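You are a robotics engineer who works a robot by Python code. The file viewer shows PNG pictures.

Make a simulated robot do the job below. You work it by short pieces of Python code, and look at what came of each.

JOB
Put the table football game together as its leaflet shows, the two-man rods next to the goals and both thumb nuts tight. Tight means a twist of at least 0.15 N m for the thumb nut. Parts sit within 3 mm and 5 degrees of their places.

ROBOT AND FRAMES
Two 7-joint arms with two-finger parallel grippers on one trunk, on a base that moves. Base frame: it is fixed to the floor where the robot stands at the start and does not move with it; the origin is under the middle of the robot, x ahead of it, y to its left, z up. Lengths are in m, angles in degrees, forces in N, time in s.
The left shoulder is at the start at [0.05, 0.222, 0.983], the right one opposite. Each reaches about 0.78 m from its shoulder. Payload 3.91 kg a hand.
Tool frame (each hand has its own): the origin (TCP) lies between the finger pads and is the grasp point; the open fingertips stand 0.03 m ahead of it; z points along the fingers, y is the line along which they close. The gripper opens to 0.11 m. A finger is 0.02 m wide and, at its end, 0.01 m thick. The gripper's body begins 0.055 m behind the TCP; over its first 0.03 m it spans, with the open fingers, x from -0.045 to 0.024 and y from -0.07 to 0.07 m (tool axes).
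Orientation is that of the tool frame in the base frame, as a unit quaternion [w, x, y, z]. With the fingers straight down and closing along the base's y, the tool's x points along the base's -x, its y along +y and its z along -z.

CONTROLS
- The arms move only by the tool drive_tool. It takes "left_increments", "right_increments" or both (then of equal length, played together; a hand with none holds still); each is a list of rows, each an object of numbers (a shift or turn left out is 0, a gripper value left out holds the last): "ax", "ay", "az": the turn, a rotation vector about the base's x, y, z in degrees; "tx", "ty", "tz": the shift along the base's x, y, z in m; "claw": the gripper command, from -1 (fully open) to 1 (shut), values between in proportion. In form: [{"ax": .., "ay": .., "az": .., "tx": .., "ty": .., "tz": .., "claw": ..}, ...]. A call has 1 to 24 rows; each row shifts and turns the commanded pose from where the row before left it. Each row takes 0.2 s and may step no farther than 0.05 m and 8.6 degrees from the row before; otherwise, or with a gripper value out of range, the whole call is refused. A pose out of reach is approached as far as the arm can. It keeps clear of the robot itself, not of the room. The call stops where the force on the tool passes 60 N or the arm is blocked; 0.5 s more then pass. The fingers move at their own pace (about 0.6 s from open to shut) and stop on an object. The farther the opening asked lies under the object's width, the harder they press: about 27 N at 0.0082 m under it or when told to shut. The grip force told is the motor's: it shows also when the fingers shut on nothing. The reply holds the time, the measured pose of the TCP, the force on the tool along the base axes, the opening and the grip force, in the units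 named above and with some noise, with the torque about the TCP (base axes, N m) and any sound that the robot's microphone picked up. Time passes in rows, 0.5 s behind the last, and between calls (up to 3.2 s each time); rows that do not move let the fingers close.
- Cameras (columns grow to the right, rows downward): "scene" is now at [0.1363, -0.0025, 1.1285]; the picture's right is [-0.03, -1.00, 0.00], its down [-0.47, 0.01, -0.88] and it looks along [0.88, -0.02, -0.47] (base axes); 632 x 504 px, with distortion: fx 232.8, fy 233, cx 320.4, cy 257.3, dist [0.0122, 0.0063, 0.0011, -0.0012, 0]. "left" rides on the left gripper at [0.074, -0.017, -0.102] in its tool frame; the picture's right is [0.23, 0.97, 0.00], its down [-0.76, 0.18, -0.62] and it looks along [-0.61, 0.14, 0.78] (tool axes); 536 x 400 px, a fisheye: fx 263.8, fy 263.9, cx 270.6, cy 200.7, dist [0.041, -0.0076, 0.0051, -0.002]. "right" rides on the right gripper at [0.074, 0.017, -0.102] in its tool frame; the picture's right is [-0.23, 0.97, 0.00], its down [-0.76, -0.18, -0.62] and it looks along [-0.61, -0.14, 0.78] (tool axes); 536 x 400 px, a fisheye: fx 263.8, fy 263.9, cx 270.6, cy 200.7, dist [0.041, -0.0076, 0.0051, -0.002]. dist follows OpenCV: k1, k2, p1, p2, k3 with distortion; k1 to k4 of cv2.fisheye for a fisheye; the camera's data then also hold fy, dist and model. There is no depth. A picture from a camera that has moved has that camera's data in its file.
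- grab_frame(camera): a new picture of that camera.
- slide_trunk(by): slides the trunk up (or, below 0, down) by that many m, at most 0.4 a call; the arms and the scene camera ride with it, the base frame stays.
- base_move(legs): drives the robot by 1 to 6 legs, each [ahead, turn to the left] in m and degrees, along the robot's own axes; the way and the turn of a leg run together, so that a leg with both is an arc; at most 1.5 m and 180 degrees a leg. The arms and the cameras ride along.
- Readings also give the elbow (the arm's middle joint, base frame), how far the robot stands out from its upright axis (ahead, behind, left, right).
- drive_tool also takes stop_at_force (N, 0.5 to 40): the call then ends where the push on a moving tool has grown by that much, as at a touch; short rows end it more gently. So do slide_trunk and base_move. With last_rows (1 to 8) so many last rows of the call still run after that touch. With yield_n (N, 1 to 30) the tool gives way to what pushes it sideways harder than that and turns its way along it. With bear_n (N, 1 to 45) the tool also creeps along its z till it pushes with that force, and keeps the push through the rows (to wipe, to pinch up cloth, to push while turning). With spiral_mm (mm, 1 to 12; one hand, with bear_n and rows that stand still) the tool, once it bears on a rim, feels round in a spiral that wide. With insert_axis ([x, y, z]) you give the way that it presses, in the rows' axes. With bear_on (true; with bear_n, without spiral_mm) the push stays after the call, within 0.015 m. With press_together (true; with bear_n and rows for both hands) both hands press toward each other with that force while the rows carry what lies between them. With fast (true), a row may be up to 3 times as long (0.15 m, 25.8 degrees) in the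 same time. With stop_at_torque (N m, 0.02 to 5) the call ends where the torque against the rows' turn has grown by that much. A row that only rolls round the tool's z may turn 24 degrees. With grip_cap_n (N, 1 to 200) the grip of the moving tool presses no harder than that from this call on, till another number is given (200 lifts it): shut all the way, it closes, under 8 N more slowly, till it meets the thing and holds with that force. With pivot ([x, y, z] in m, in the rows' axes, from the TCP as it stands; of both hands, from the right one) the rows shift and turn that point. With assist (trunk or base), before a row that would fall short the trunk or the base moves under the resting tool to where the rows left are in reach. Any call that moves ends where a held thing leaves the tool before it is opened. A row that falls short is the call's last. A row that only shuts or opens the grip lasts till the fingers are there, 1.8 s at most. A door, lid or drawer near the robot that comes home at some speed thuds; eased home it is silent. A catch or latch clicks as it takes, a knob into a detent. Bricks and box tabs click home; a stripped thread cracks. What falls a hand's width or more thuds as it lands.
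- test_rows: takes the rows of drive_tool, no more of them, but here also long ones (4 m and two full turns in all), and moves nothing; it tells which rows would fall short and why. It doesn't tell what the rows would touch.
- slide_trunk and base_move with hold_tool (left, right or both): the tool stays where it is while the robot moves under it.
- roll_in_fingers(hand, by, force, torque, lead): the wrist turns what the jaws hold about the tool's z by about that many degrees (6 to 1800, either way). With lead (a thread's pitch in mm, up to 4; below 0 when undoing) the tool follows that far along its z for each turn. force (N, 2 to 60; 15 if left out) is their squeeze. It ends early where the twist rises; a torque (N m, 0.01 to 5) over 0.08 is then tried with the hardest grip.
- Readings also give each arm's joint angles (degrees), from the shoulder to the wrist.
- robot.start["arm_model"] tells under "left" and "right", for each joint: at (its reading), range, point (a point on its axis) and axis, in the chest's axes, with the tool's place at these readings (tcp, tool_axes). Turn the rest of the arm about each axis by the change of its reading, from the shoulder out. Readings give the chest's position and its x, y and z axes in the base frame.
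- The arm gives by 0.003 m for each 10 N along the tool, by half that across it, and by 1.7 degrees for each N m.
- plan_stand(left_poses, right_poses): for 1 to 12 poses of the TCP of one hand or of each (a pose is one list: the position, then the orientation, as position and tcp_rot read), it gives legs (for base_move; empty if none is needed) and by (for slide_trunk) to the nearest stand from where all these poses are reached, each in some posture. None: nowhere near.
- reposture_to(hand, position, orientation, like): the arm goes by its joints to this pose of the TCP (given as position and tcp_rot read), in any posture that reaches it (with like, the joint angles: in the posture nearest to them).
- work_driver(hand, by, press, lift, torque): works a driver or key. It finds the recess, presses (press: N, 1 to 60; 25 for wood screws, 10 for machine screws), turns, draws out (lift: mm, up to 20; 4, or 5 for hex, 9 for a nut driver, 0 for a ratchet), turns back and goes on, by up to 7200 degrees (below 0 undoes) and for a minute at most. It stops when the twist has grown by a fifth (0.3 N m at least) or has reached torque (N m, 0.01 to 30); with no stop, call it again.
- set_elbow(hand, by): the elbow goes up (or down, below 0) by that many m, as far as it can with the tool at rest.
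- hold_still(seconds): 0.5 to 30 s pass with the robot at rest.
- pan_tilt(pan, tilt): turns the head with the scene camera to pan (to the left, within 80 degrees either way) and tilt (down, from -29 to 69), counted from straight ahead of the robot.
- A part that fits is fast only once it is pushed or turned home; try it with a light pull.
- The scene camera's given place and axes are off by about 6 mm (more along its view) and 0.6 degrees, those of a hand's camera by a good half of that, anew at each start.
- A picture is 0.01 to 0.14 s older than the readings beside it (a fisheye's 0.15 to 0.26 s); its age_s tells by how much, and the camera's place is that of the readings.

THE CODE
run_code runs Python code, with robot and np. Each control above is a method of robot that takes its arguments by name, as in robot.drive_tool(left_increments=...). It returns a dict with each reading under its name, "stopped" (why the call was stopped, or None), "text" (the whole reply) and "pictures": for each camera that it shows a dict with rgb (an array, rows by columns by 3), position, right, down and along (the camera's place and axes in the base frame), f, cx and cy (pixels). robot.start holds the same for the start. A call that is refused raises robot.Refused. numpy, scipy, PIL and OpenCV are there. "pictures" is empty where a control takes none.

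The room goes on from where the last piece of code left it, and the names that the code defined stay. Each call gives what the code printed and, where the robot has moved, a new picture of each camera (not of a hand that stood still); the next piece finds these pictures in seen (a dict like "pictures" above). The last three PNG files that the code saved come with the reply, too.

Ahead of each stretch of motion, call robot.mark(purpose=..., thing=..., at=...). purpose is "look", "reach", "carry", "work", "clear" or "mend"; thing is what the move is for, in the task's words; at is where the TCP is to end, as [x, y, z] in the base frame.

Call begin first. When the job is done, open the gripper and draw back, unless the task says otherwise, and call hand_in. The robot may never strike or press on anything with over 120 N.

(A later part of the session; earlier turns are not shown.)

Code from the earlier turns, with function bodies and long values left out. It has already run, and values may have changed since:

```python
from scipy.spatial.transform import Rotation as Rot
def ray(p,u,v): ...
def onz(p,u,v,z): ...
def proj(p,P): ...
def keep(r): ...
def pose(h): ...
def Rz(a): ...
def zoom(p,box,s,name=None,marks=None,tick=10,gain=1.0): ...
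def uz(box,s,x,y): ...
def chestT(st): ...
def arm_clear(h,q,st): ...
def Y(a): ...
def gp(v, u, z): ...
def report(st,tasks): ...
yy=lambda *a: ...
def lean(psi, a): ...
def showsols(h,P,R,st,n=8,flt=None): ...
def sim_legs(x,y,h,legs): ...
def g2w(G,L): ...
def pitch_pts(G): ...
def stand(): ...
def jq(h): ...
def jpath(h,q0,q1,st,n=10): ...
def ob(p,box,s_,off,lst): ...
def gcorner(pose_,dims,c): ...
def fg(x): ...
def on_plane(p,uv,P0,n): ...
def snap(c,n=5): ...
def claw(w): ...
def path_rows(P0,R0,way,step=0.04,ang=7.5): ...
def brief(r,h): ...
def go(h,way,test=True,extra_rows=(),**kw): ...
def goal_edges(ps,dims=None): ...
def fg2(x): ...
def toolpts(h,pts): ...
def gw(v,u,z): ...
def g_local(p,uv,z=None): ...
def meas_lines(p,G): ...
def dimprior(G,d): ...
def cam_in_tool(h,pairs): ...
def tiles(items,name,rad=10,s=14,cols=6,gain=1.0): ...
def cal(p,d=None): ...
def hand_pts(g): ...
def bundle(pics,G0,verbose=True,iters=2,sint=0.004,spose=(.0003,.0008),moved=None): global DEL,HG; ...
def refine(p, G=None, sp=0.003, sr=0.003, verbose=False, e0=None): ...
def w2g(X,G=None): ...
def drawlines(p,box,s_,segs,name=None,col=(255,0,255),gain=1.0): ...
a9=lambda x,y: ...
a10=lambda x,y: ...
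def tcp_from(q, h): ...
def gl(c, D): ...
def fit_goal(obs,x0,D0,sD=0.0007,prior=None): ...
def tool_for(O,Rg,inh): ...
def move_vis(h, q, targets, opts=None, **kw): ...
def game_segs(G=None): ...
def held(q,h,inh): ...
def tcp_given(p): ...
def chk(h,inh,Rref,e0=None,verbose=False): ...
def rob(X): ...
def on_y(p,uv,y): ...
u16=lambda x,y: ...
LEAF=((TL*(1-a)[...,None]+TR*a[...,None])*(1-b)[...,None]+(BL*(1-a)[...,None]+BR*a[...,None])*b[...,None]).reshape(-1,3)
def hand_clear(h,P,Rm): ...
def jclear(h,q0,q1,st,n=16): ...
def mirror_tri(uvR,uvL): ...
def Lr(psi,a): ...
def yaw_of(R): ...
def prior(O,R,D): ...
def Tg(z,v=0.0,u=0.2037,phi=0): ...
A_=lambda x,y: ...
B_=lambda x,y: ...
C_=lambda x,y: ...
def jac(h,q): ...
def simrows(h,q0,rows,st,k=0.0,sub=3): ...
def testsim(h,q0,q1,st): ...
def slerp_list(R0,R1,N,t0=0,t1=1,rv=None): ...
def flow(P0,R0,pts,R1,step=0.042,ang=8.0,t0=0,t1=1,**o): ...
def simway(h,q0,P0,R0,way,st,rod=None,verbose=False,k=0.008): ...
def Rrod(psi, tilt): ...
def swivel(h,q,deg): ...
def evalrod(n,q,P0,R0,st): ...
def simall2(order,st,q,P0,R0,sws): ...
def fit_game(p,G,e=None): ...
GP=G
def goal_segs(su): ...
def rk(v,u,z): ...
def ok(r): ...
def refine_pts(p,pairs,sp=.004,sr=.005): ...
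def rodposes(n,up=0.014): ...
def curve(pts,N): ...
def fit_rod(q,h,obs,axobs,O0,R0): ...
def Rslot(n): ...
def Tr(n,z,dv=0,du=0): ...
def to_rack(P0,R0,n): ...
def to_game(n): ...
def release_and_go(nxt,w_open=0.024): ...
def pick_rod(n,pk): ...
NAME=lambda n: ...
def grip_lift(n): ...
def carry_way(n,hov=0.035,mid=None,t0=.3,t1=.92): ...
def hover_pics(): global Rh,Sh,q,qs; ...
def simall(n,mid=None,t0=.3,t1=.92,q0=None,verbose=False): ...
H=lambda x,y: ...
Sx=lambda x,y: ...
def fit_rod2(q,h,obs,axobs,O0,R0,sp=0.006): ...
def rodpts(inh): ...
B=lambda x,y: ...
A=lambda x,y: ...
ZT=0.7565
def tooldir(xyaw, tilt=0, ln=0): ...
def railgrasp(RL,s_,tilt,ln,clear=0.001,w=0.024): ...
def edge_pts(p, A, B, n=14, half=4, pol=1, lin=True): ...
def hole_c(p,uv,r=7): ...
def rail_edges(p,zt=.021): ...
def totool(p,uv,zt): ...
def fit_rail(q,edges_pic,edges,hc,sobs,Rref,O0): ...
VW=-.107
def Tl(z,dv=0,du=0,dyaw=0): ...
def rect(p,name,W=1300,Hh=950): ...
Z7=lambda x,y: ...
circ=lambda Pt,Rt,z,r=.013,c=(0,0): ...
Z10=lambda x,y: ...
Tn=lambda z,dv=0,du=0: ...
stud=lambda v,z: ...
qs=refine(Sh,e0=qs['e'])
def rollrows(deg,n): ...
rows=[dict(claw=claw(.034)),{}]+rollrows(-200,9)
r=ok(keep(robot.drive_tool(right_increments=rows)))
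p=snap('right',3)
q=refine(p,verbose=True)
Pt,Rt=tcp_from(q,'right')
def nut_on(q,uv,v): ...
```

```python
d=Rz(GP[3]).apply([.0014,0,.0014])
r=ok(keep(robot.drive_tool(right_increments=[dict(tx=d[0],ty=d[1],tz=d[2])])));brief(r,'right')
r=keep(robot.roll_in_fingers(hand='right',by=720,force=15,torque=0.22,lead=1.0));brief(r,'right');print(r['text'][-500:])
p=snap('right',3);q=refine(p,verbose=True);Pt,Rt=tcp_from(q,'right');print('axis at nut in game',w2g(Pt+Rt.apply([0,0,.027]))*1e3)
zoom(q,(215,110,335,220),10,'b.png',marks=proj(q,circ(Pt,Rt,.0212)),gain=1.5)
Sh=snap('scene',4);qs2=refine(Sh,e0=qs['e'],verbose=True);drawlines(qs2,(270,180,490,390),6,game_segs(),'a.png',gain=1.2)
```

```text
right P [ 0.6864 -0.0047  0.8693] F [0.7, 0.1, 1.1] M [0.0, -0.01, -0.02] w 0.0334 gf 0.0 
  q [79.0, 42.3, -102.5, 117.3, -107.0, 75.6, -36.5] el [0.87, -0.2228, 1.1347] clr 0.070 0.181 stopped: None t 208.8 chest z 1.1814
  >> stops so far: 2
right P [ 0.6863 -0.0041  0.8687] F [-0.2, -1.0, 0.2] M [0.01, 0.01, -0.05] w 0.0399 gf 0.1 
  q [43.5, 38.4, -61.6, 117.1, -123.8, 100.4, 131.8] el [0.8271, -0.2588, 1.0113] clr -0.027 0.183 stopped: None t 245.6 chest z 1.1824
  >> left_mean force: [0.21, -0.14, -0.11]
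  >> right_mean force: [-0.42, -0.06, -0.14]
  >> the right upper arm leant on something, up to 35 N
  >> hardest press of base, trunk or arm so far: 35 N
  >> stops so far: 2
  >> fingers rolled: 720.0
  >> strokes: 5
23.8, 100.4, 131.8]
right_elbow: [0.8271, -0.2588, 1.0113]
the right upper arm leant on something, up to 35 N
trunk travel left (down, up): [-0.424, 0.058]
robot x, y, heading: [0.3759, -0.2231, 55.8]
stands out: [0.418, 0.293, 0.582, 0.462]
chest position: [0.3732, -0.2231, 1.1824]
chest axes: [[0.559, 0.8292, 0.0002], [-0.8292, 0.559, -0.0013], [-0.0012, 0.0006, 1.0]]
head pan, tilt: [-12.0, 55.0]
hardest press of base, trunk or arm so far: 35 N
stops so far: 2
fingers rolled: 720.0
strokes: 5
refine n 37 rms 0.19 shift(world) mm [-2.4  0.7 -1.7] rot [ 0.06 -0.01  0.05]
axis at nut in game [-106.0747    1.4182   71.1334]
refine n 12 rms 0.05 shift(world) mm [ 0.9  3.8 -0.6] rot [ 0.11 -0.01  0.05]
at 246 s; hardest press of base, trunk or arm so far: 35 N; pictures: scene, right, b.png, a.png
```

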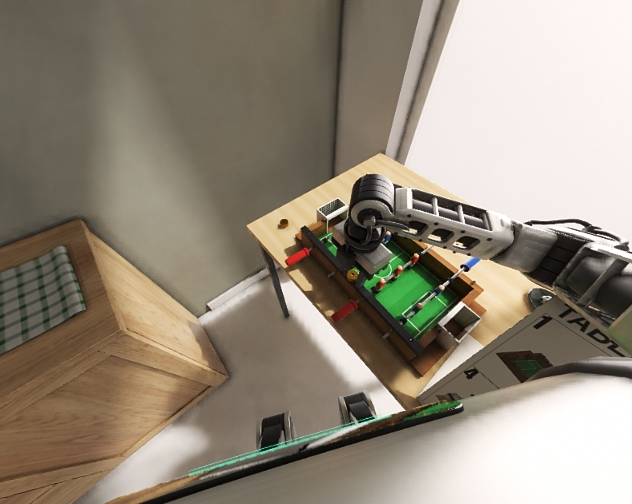

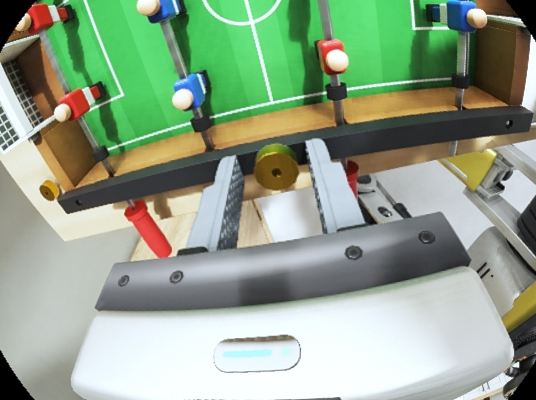

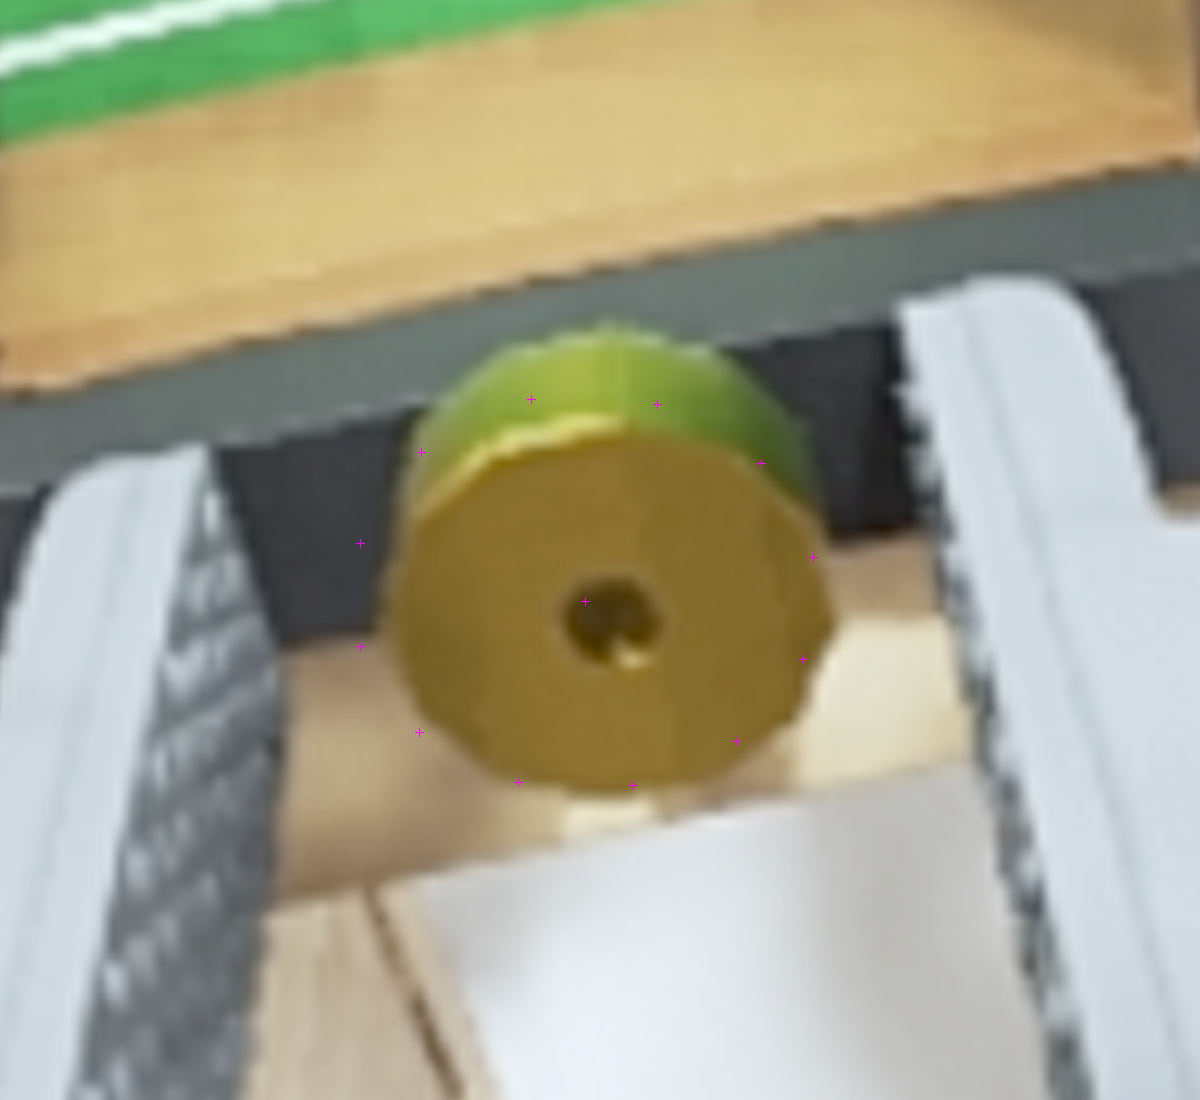

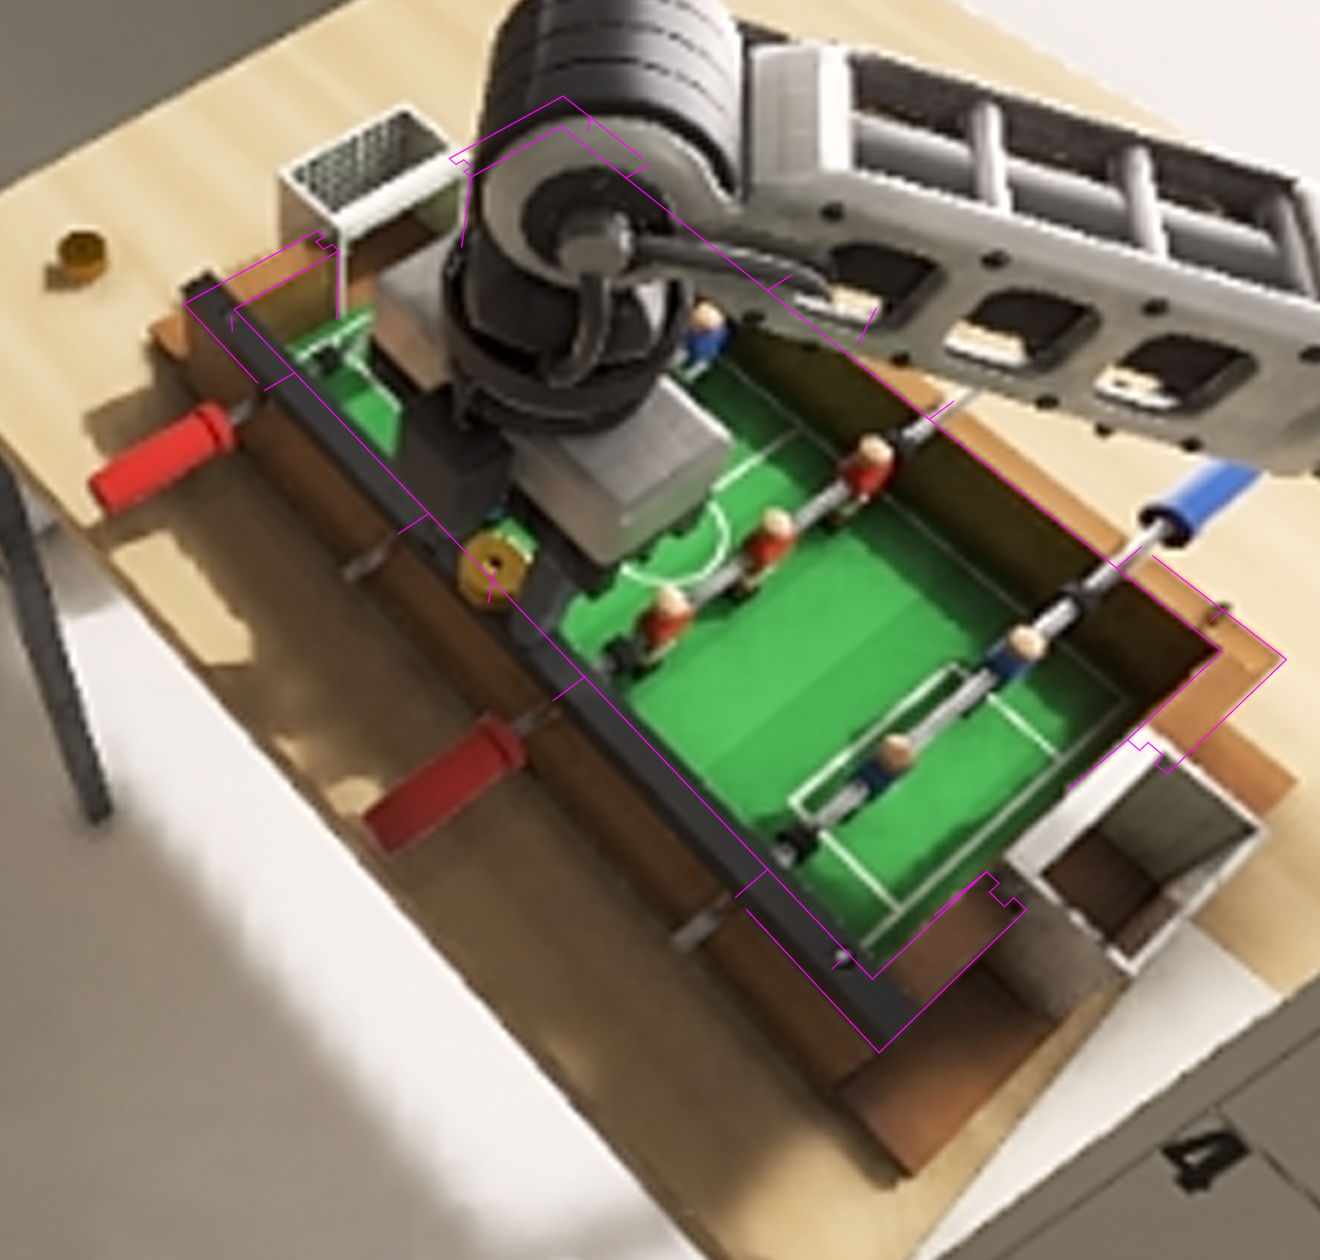

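```python
print(r['text'])
zoom(qs2,(400,230,632,430),5,'a.png',gain=1.4);zoom(qs,(400,230,632,430),5,'b.png',gain=1.4)
```

```text
t: 245.6
left_position: [0.1306, 0.2265, 1.0439]
left_tcp_rot: [0.179, 0.554, 0.804, -0.123]
left_contact_force: [-0.6, 0.4, 0.9]
left_mean force: [0.21, -0.14, -0.11]
left_moment: [-0.01, -0.02, 0.0]
left_gripper_width: 0.0217
left_gripper_force: 0.1
left_joint angles: [96.3, 103.9, -88.7, 107.6, 113.3, -109.8, -116.0]
left_elbow: [-0.0559, 0.0609, 1.1774]
right_position: [0.6863, -0.0041, 0.8687]
right_tcp_rot: [-0.01, 0.996, -0.084, -0.002]
right_contact_force: [-0.2, -1.0, 0.2]
right_mean force: [-0.42, -0.06, -0.14]
right_moment: [0.01, 0.01, -0.05]
right_gripper_width: 0.0399
right_gripper_force: 0.1
right_joint angles: [43.5, 38.4, -61.6, 117.1, -123.8, 100.4, 131.8]
right_elbow: [0.8271, -0.2588, 1.0113]
the right upper arm leant on something, up to 35 N
trunk travel left (down, up): [-0.424, 0.058]
robot x, y, heading: [0.3759, -0.2231, 55.8]
stands out: [0.418, 0.293, 0.582, 0.462]
chest position: [0.3732, -0.2231, 1.1824]
chest axes: [[0.559, 0.8292, 0.0002], [-0.8292, 0.559, -0.0013], [-0.0012, 0.0006, 1.0]]
head pan, tilt: [-12.0, 55.0]
hardest press of base, trunk or arm so far: 35 N
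stops so far: 2
fingers rolled: 720.0
strokes: 5
at 246 s; hardest press of base, trunk or arm so far: 35 N; pictures: a.png, b.png
```

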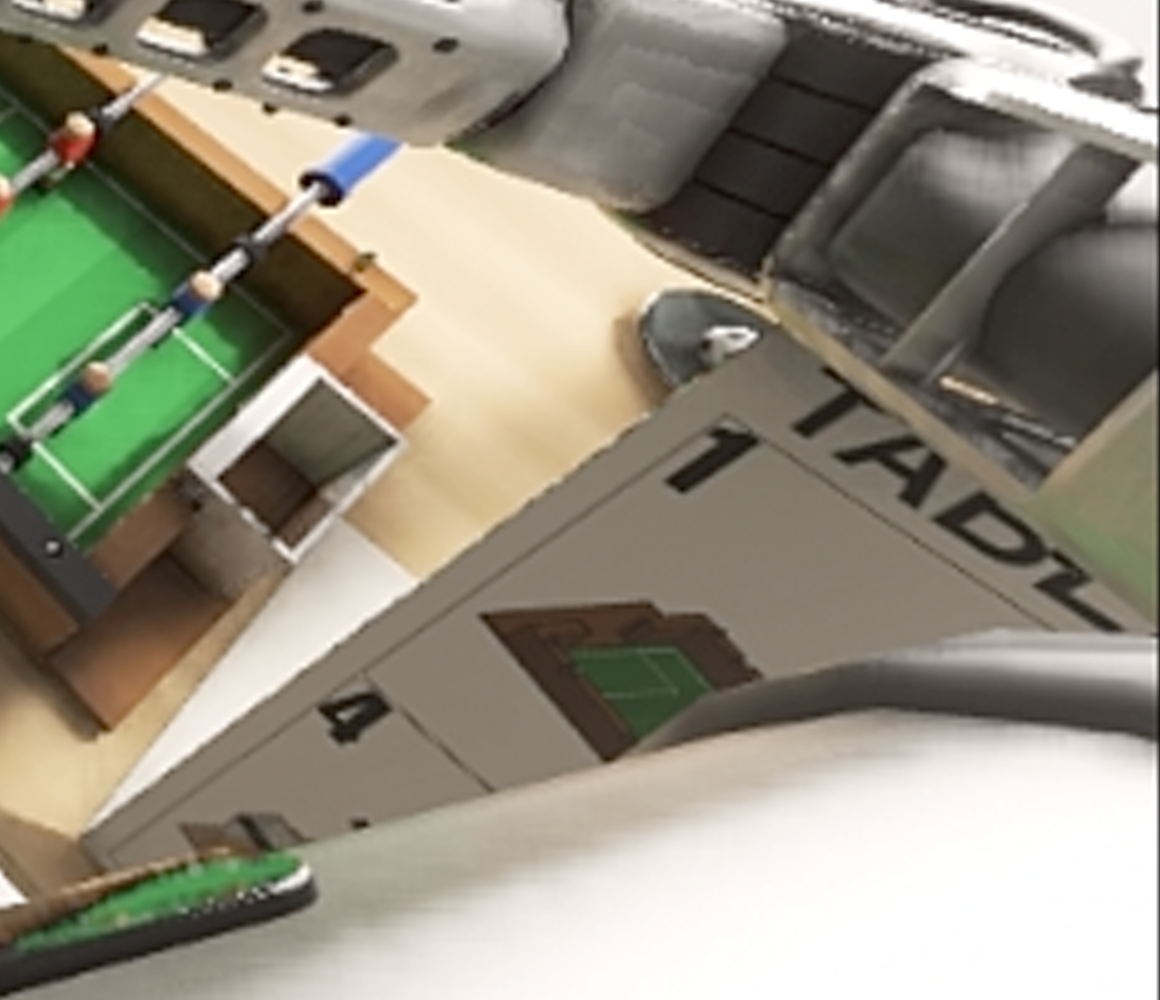

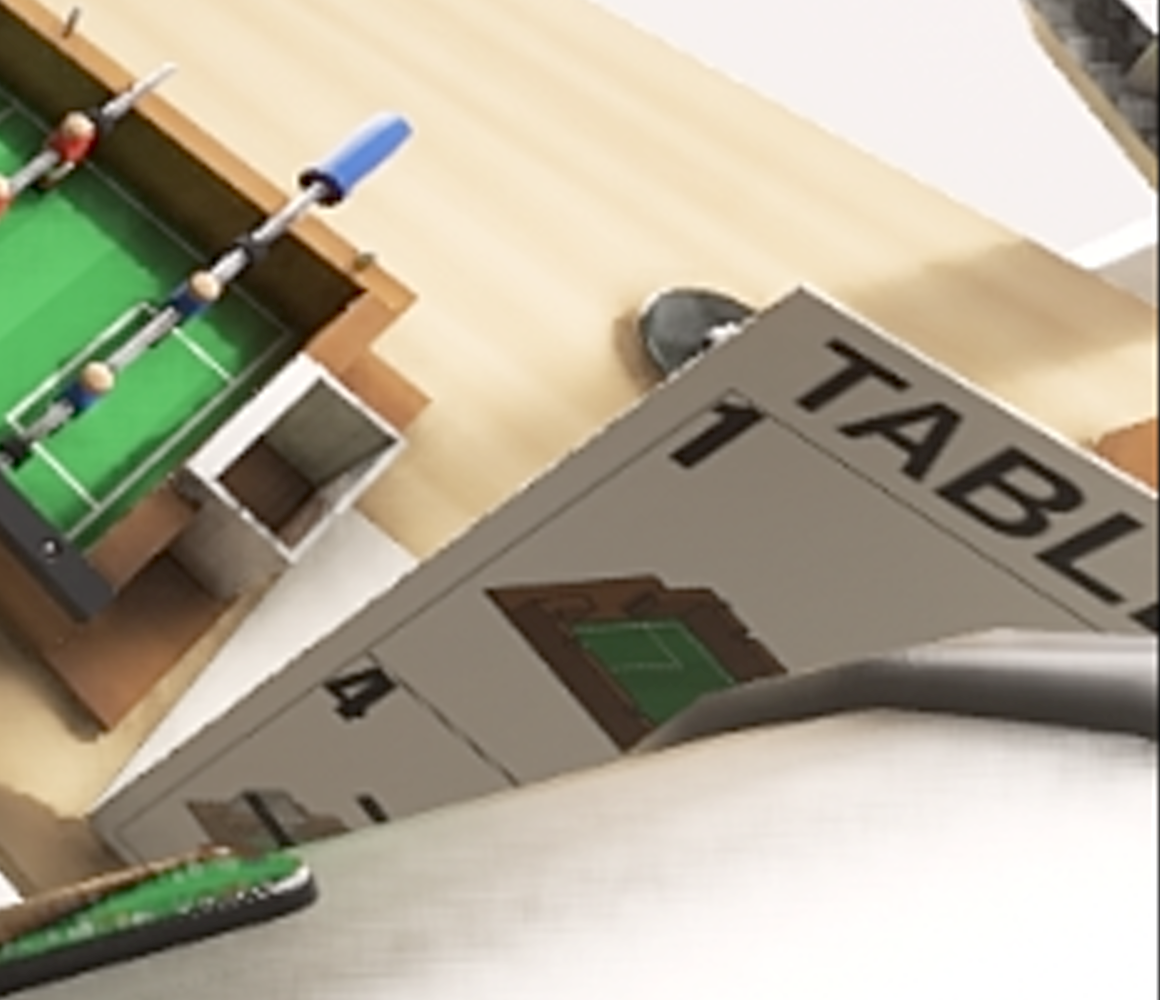

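```python
robot.mark(purpose='mend',thing='elbow off the leaflet',at=pose('right')[0].tolist())
r=keep(robot.set_elbow(hand='right',by=0.16));brief(r,'right')
p=snap('right',3);q=refine(p,verbose=True);Pt,Rt=tcp_from(q,'right');print('axis at nut in game',w2g(Pt+Rt.apply([0,0,.027]))*1e3)
zoom(q,(215,110,335,220),10,'b.png',marks=proj(q,circ(Pt,Rt,.0212)),gain=1.5)
Sh=snap('scene',4);qs3=refine(Sh,e0=qs['e'],verbose=True);zoom(qs3,(400,230,632,430),5,'a.png',gain=1.4)
```

```text
right P [ 0.6863 -0.0051  0.8684] F [0.1, 1.0, 0.0] M [0.04, -0.03, -0.02] w 0.0399 gf 0.1 
  q [88.9, 39.5, -114.8, 117.2, -103.7, 67.0, 146.3] el [0.8657, -0.205, 1.1723] clr 0.096 0.181 stopped: None t 247.3 chest z 1.1838
  >> the right upper arm leant on something, up to 29 N
  >> hardest press of base, trunk or arm so far: 35 N
  >> stops so far: 2
refine n 38 rms 0.11 shift(world) mm [-2.2  1.7 -2.6] rot [0.04 0.02 0.01]
axis at nut in game [-107.0051    0.0489   69.6327]
refine n 13 rms 0.05 shift(world) mm [ 1.1  3.7 -0.9] rot [ 0.1  -0.01  0.07]
at 247 s; hardest press of base, trunk or arm so far: 35 N; pictures: scene, b.png, a.png
```

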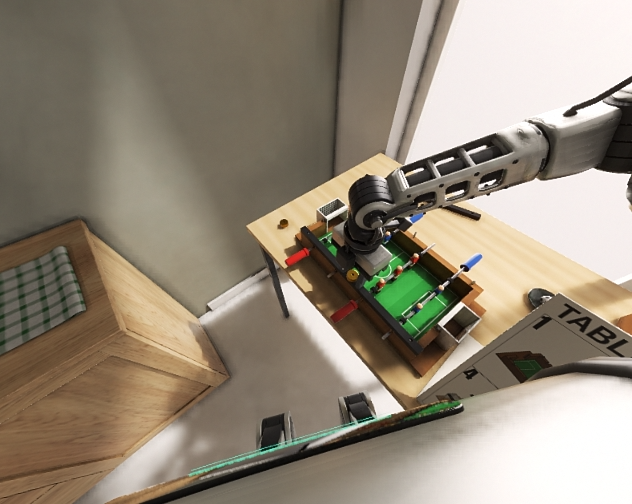

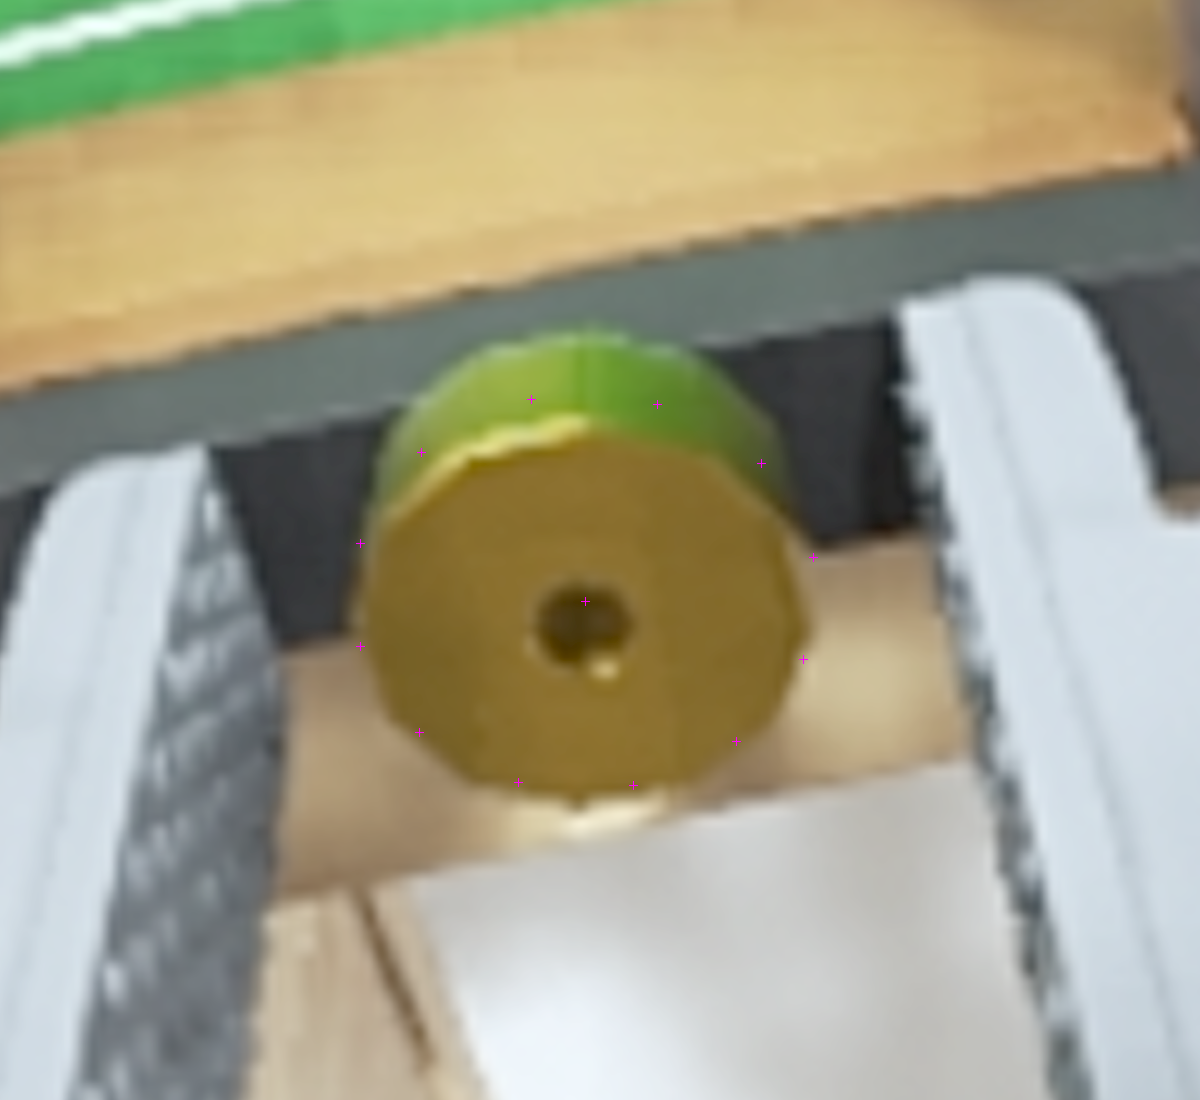

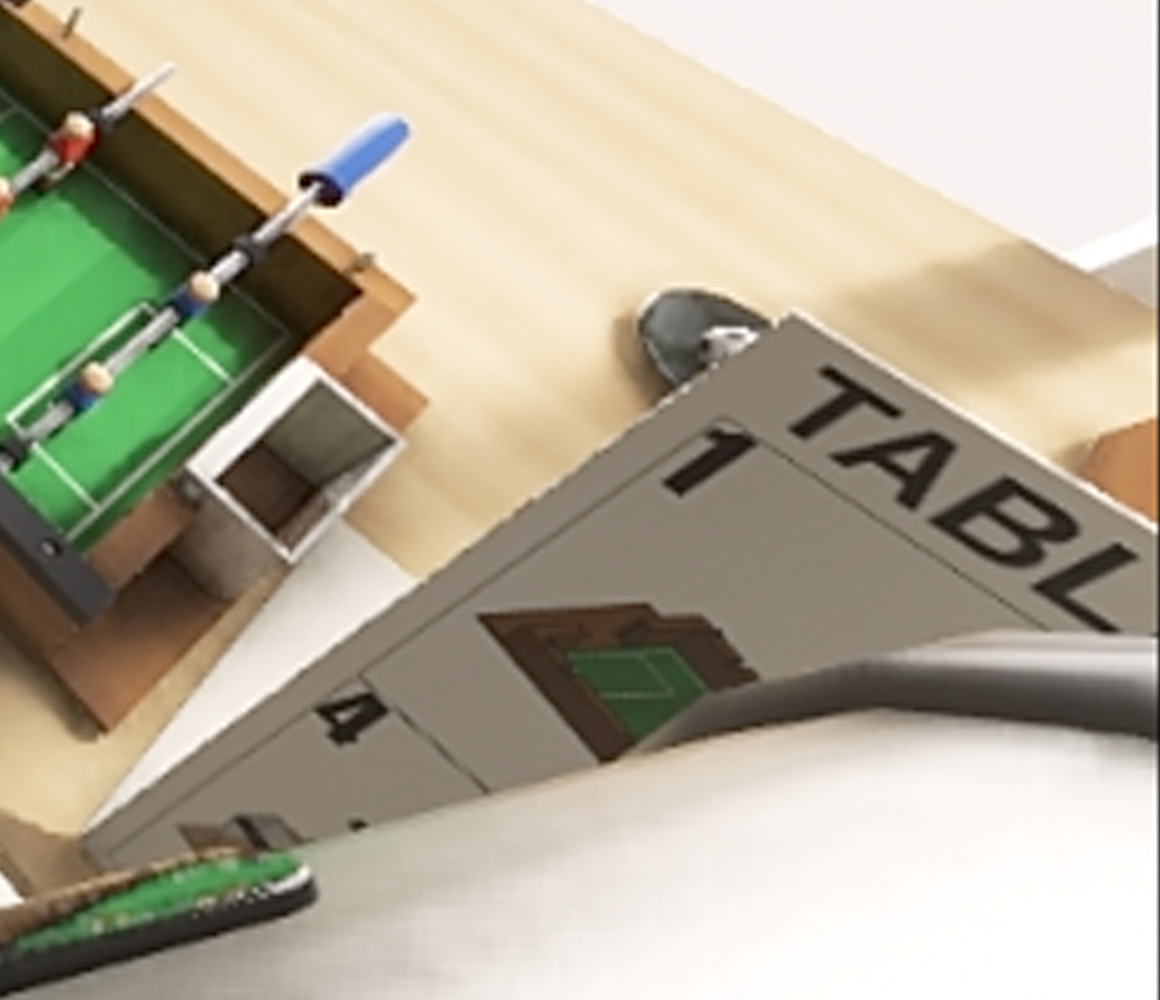

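```python
Z5=lambda x,y:uz((400,230),5,x,y)
for nm,a,b,z in(('TL',(800,286),(793,312),1.02),('BL',(88,818),(80,835),ZT)): print(nm,((onz(qs3,*Z5(*b),z)-onz(qs,*Z5(*a),z))*1e3).round(1))
X=nut_on(q,Z10(584,626),VW)
for z in(.018,.02,.022): print(z,np.linalg.norm(totool(q,Z10(355,612),z)-totool(q,Z10(812,632),z))*1e3)
```

```text
TL [-8.2 -1.   0. ]
BL [-6.9 -0.8  0. ]
nut top in game [-107.    -0.    77.9] in tool [-0.1 -0.1 18.7]
0.018 25.118836267903276
0.02 25.528572221417694
0.022 25.938308174932107
at 247 s; hardest press of base, trunk or arm so far: 35 N; pictures: none, as the robot has not moved
```

```python
LEAF=np.vstack([LEAF,LEAF+[-.008,-.001,0]])
AX=pose('right')[1].apply([0,0,1]);print(AX,tcp_from(q,'right')[1].apply([0,0,1]))
def rr(deg,n): z=AX*deg/n;return [dict(ax=z[0],ay=z[1],az=z[2]) for i in range(n)]
def clr(): return arm_clear('right',jq('right'),stand())[0]
def short(r): print('  P',r['right_position'],'F',r['right_contact_force'],'Mz',r['right_moment'][2],'w',r['right_gripper_width'],'gf',r['right_gripper_force'],'j7',r['right_joint angles'][6],'el',r['right_elbow'][2],'clr %.3f'%clr(),'t',r['t'],r['stopped'],[l for l in r['text'].split('\n') if 'leant' in l or 'sound' in l or 'heard' in l])
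def stroke(back=240,fwd=240,dz=-.0005,ask=.0228,tq=.1,opened=False):
    nb=int(np.ceil(back/23.9));nf=int(np.ceil(fwd/23.9))
    r=keep(robot.drive_tool(right_increments=[dict(claw=claw(.033),tz=dz)]+([] if opened else [{}])+rr(-back,nb)+[{},dict(claw=claw(ask))]));short(r)
    assert not r['stopped'] and clr()>.05
    r=keep(robot.drive_tool(right_increments=rr(fwd,nf),stop_at_torque=tq));short(r)
    assert clr()>.05
    return r
robot.mark(purpose='work',thing='thumb nut',at=g2w(GP,[VW,0,.060+.0332])[0].tolist())
r=stroke(back=285,fwd=238,dz=.001,opened=True)
```

```text
[-0.0045  0.0184 -0.9998] [-0.005   0.0186 -0.9998]
  P [0.6859, -0.005, 0.869] F [0.0, 0.3, -0.6] Mz -0.01 w 0.0251 gf 7.7 j7 -136.5 el 1.2099 clr 0.118 t 251.0 None []
  P [0.6859, -0.0049, 0.8688] F [-0.8, -0.3, 0.0] Mz 0.02 w 0.0251 gf 7.3 j7 98.4 el 1.1509 clr 0.084 t 253.4 None []
at 253 s; hardest press of base, trunk or arm so far: 35 N; pictures: scene, right
```

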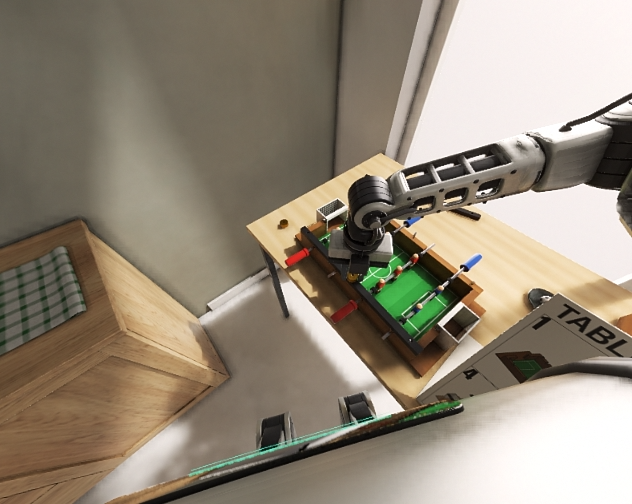

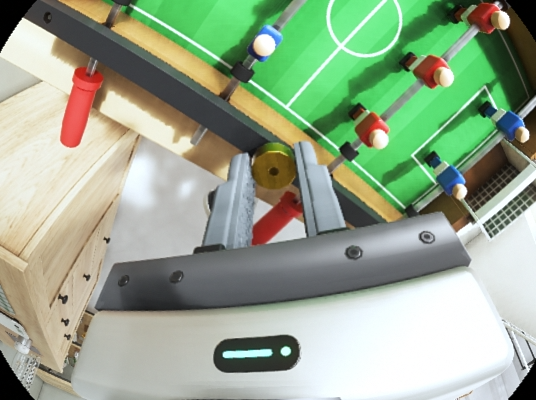

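```python
def nut_h(show=True,v=None):
    p=snap('right',3);q=refine(p);g=p['rgb'].astype(float)
    uv,rad=hole_c(q,Z10(582,612),8);uv,rad=hole_c(q,uv,7)
    X=nut_on(q,uv,VW if v is None else v)
    if show: zoom(q,(215,110,335,220),10,'b.png',marks=[uv],gain=1.5)
    return q
q=nut_h()
def stroke(back=238,fwd=238,dz=-.0005,ask=.0228,tq=.1,pre=None):
    nb=int(np.ceil(back/23.9));nf=int(np.ceil(fwd/23.9))
    r=keep(robot.drive_tool(right_increments=[dict(claw=claw(.033)),dict(tz=dz,**(pre or {}))]+rr(-back,nb)+[{},dict(claw=claw(ask))]));short(r)
    assert not r['stopped'] and clr()>.05
    r=keep(robot.drive_tool(right_increments=rr(fwd,nf),stop_at_torque=tq));short(r)
    assert clr()>.05
    return r
AX=np.array([0,0,-1.]);pre=dict(ax=-1.05,ay=-.26,ty=.0005)
print((Rot.from_rotvec([-1.05,-.26,0],degrees=True)*pose('right')[1]).apply([0,0,1]))
for i in range(3):
    r=stroke(pre=pre);pre=None;q=nut_h()
    if r['stopped']: break
```

```text
nut top in game [-107.3    0.4   76.4] in tool [-0.9 -0.2 21.5]
[ 0.0051 -0.0013 -1.    ]
  P [0.6856, -0.0045, 0.8681] F [1.4, 0.2, 0.3] Mz 0.02 w 0.0255 gf 7.8 j7 -137.6 el 1.2007 clr 0.114 t 257.0 None []
  P [0.6856, -0.0045, 0.8682] F [-1.1, -0.3, -0.1] Mz -0.02 w 0.0251 gf 7.0 j7 98.1 el 1.1523 clr 0.084 t 259.9 None []
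nut top in game [-107.2    0.3   76. ] in tool [-1.  -0.2 21.4]
  P [0.6862, -0.0039, 0.8687] F [0.7, 0.2, 2.8] Mz 0.01 w 0.0251 gf 4.8 j7 -137.2 el 1.2041 clr 0.116 t 264.0 None []
  P [0.6873, -0.0036, 0.8674] F [0.3, -0.5, -0.6] Mz -0.02 w 0.0253 gf 7.1 j7 82.7 el 1.1522 clr 0.086 t 267.0 stopped in row 10 (right hand): the torque grew by the amount asked; the commanded pose is now the measured one []
nut top in game [-107.2    0.1   75.2] in tool [-2.3 -0.2 21.7]
at 267 s; hardest press of base, trunk or arm so far: 35 N; pictures: scene, right, b.png
```

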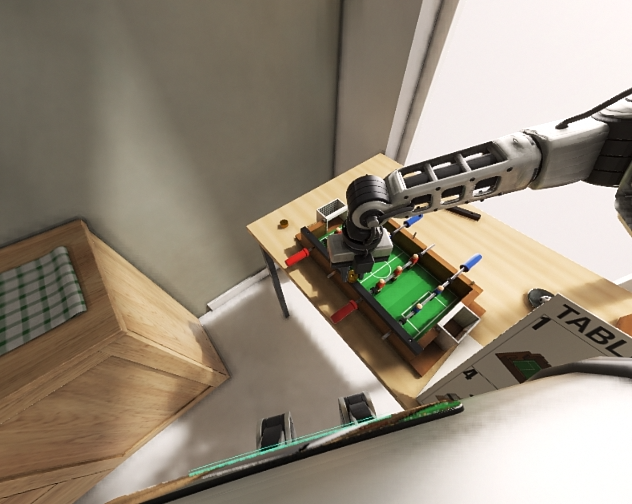

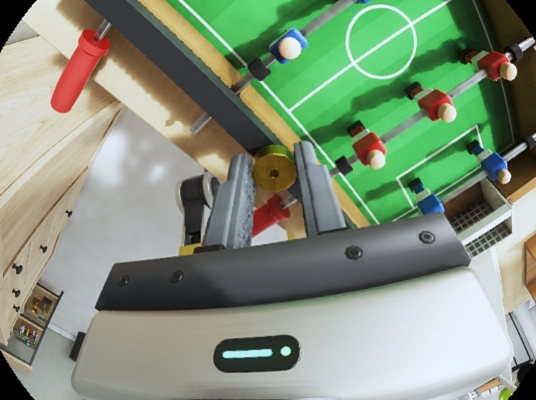

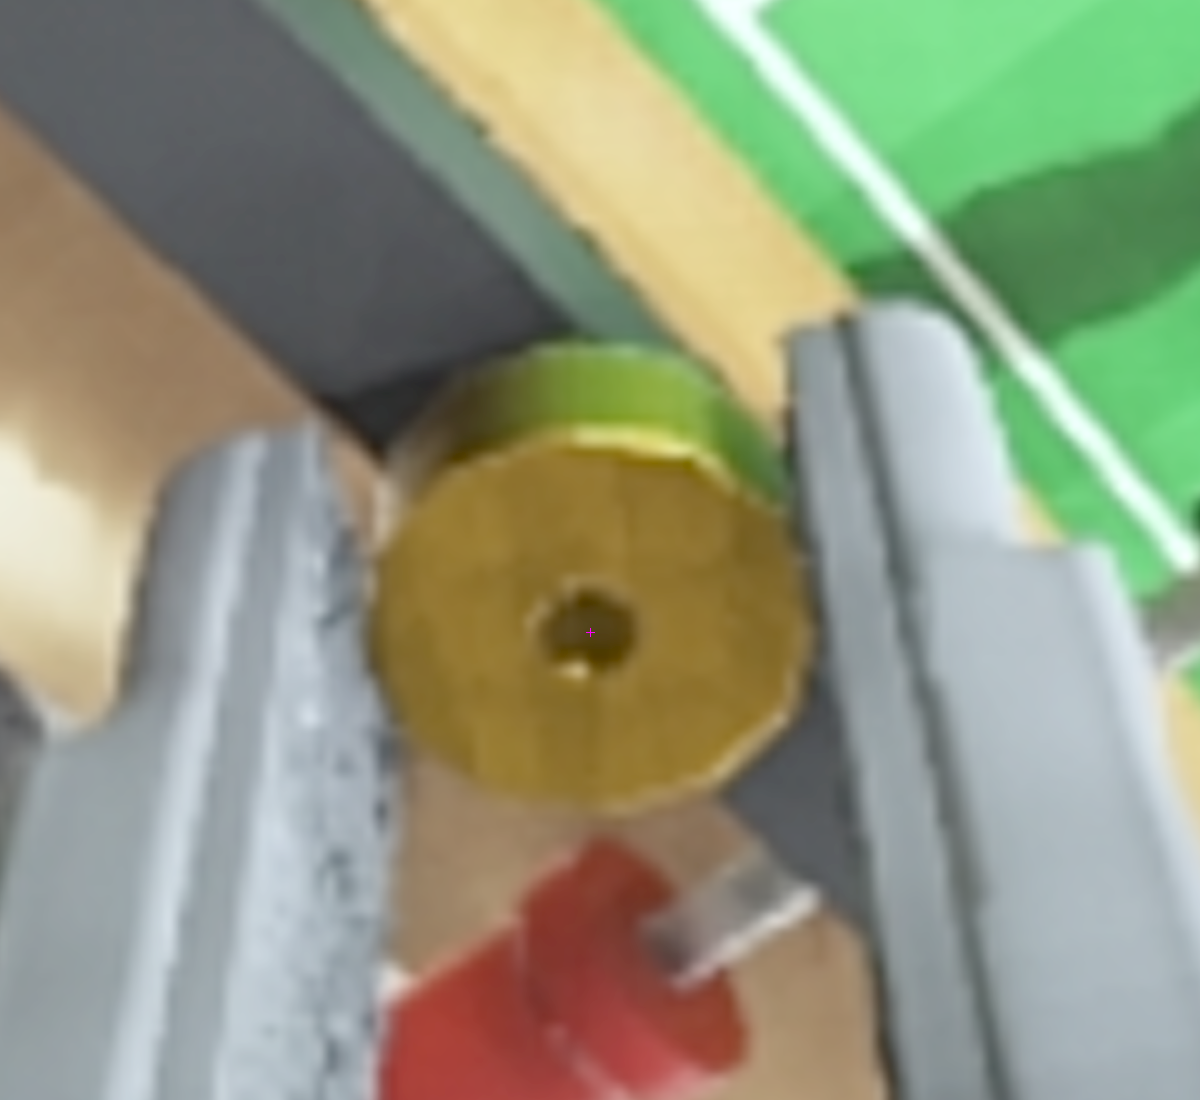

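```python
Pt,Rt=tcp_from(q,'right')
for z in(.020,.022,.024): print(z,np.linalg.norm(totool(q,Z10(368,612),z)-totool(q,Z10(812,630),z))*1e3)
print('tip z in game',w2g(Pt+Rt.apply([0,0,.03]))*1e3)
ring=lambda z,r=.0128:[g2w(GP,[VW-.0002+r*np.cos(a),r*np.sin(a),z])[0] for a in np.radians(np.arange(0,360,15))]
rl=[g2w(GP,[VW+s*.008,u,.060])[0] for s in(-1,1) for u in np.arange(-.03,.04,.004)]
zoom(q,(215,110,335,220),10,'b.png',marks=proj(q,ring(.0752)+ring(.0632)+rl),gain=1.5)
Sh=snap('scene',5);qs3=refine(Sh,e0=qs['e']);zoom(qs3,(330,255,380,295),22,'a.png',gain=2,marks=proj(qs3,ring(.0752)[::2]+ring(.0632)[::2]))
print(r['text'])
```

```text
0.02 24.790670538683028
0.022 25.188563101703345
0.024 25.58645566472365
tip z in game [-105.9339    1.9831   66.8083]
t: 267.0
left_position: [0.1309, 0.2256, 1.0446]
left_tcp_rot: [0.178, 0.554, 0.804, -0.124]
left_contact_force: [0.3, 0.3, 0.3]
left_moment: [0.01, 0.02, 0.03]
left_gripper_width: 0.0217
left_gripper_force: 0.0
left_joint angles: [95.0, 104.0, -88.0, 107.6, 113.4, -109.2, -116.3]
left_elbow: [-0.0568, 0.0611, 1.1798]
right_position: [0.6873, -0.0036, 0.8674]
right_tcp_rot: [-0.002, 0.896, 0.444, -0.001]
right_contact_force: [0.3, -0.5, -0.6]
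right_moment: [0.04, -0.01, -0.02]
right_gripper_width: 0.0253
right_gripper_force: 7.1
right_joint angles: [84.5, 40.0, -109.8, 116.1, -104.8, 71.1, 82.7]
right_elbow: [0.8686, -0.2072, 1.1522]
right joints allow a turn about the tool's z of: [90.0, -250.0]
trunk travel left (down, up): [-0.425, 0.057]
robot x, y, heading: [0.3759, -0.2231, 55.8]
stands out: [0.458, 0.293, 0.581, 0.466]
chest position: [0.3738, -0.2246, 1.1845]
chest axes: [[0.5589, 0.8292, -0.0001], [-0.8292, 0.5589, 0.0], [0.0001, 0.0001, 1.0]]
head pan, tilt: [-12.0, 55.0]
hardest press of base, trunk or arm so far: 35 N
stops so far: 2
stopped in row 10 (right hand): the torque grew by the amount asked; the commanded pose is now the measured one
at 267 s; hardest press of base, trunk or arm so far: 35 N; pictures: b.png, a.png
```

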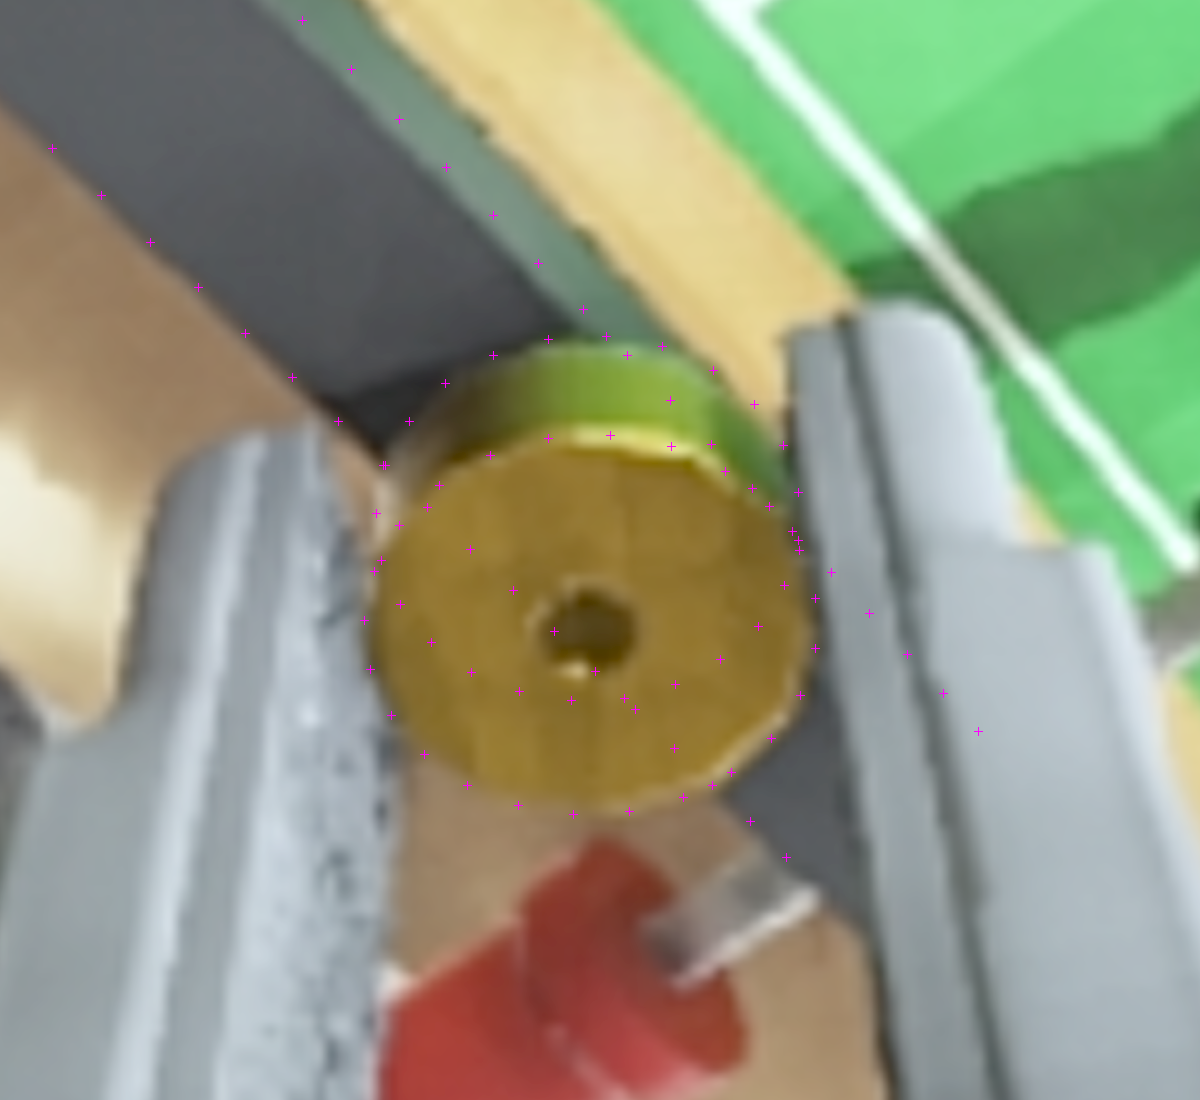

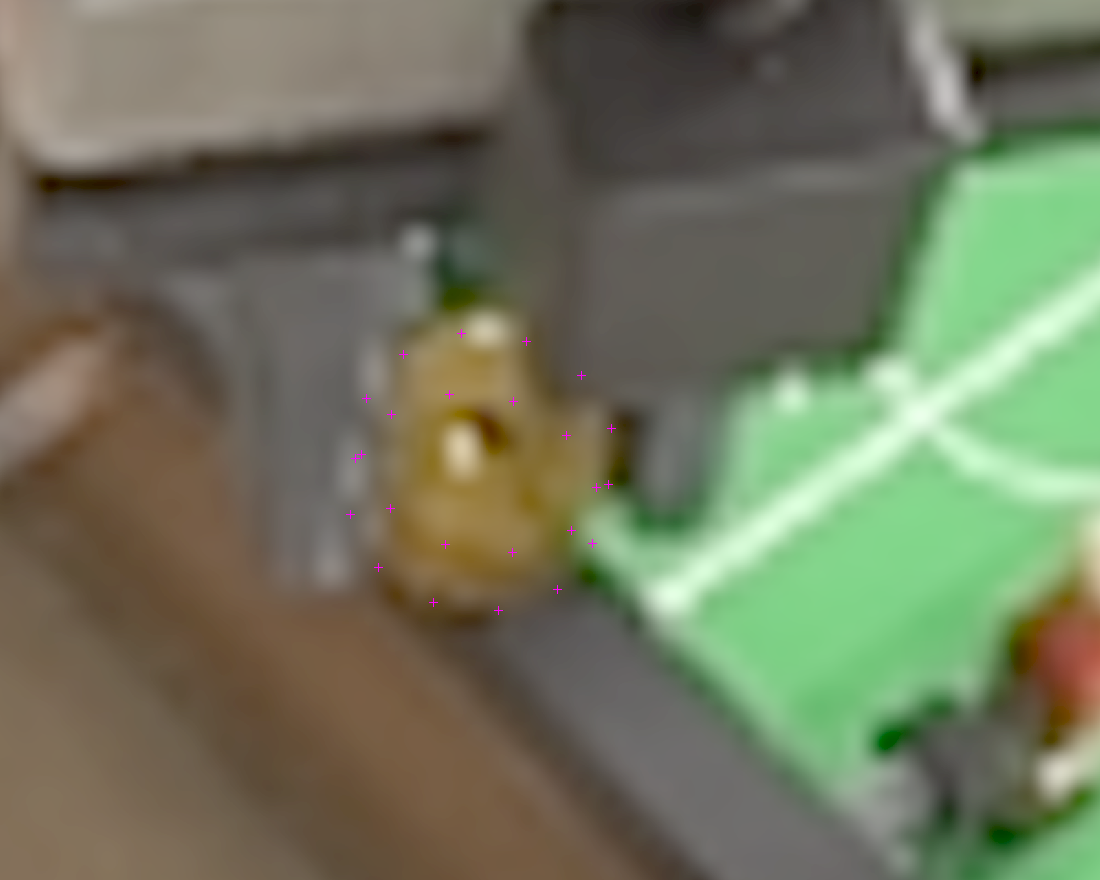

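```python
r=keep(robot.drive_tool(right_increments=rr(36,9),stop_at_torque=.13));short(r);print(r['right_moment'])
q=nut_h()
```

```text
P [0.688, -0.0033, 0.8691] F [-0.9, 0.2, -0.4] Mz 0.08 w 0.0257 gf 7.9 j7 117.6 el 1.144 clr 0.078 t 269.9 None []
[0.02, -0.03, 0.08]
nut top in game [-107.1    0.5   76.7] in tool [-1.4 -0.1 20.6]
at 270 s; hardest press of base, trunk or arm so far: 35 N; pictures: scene, right, b.png
```

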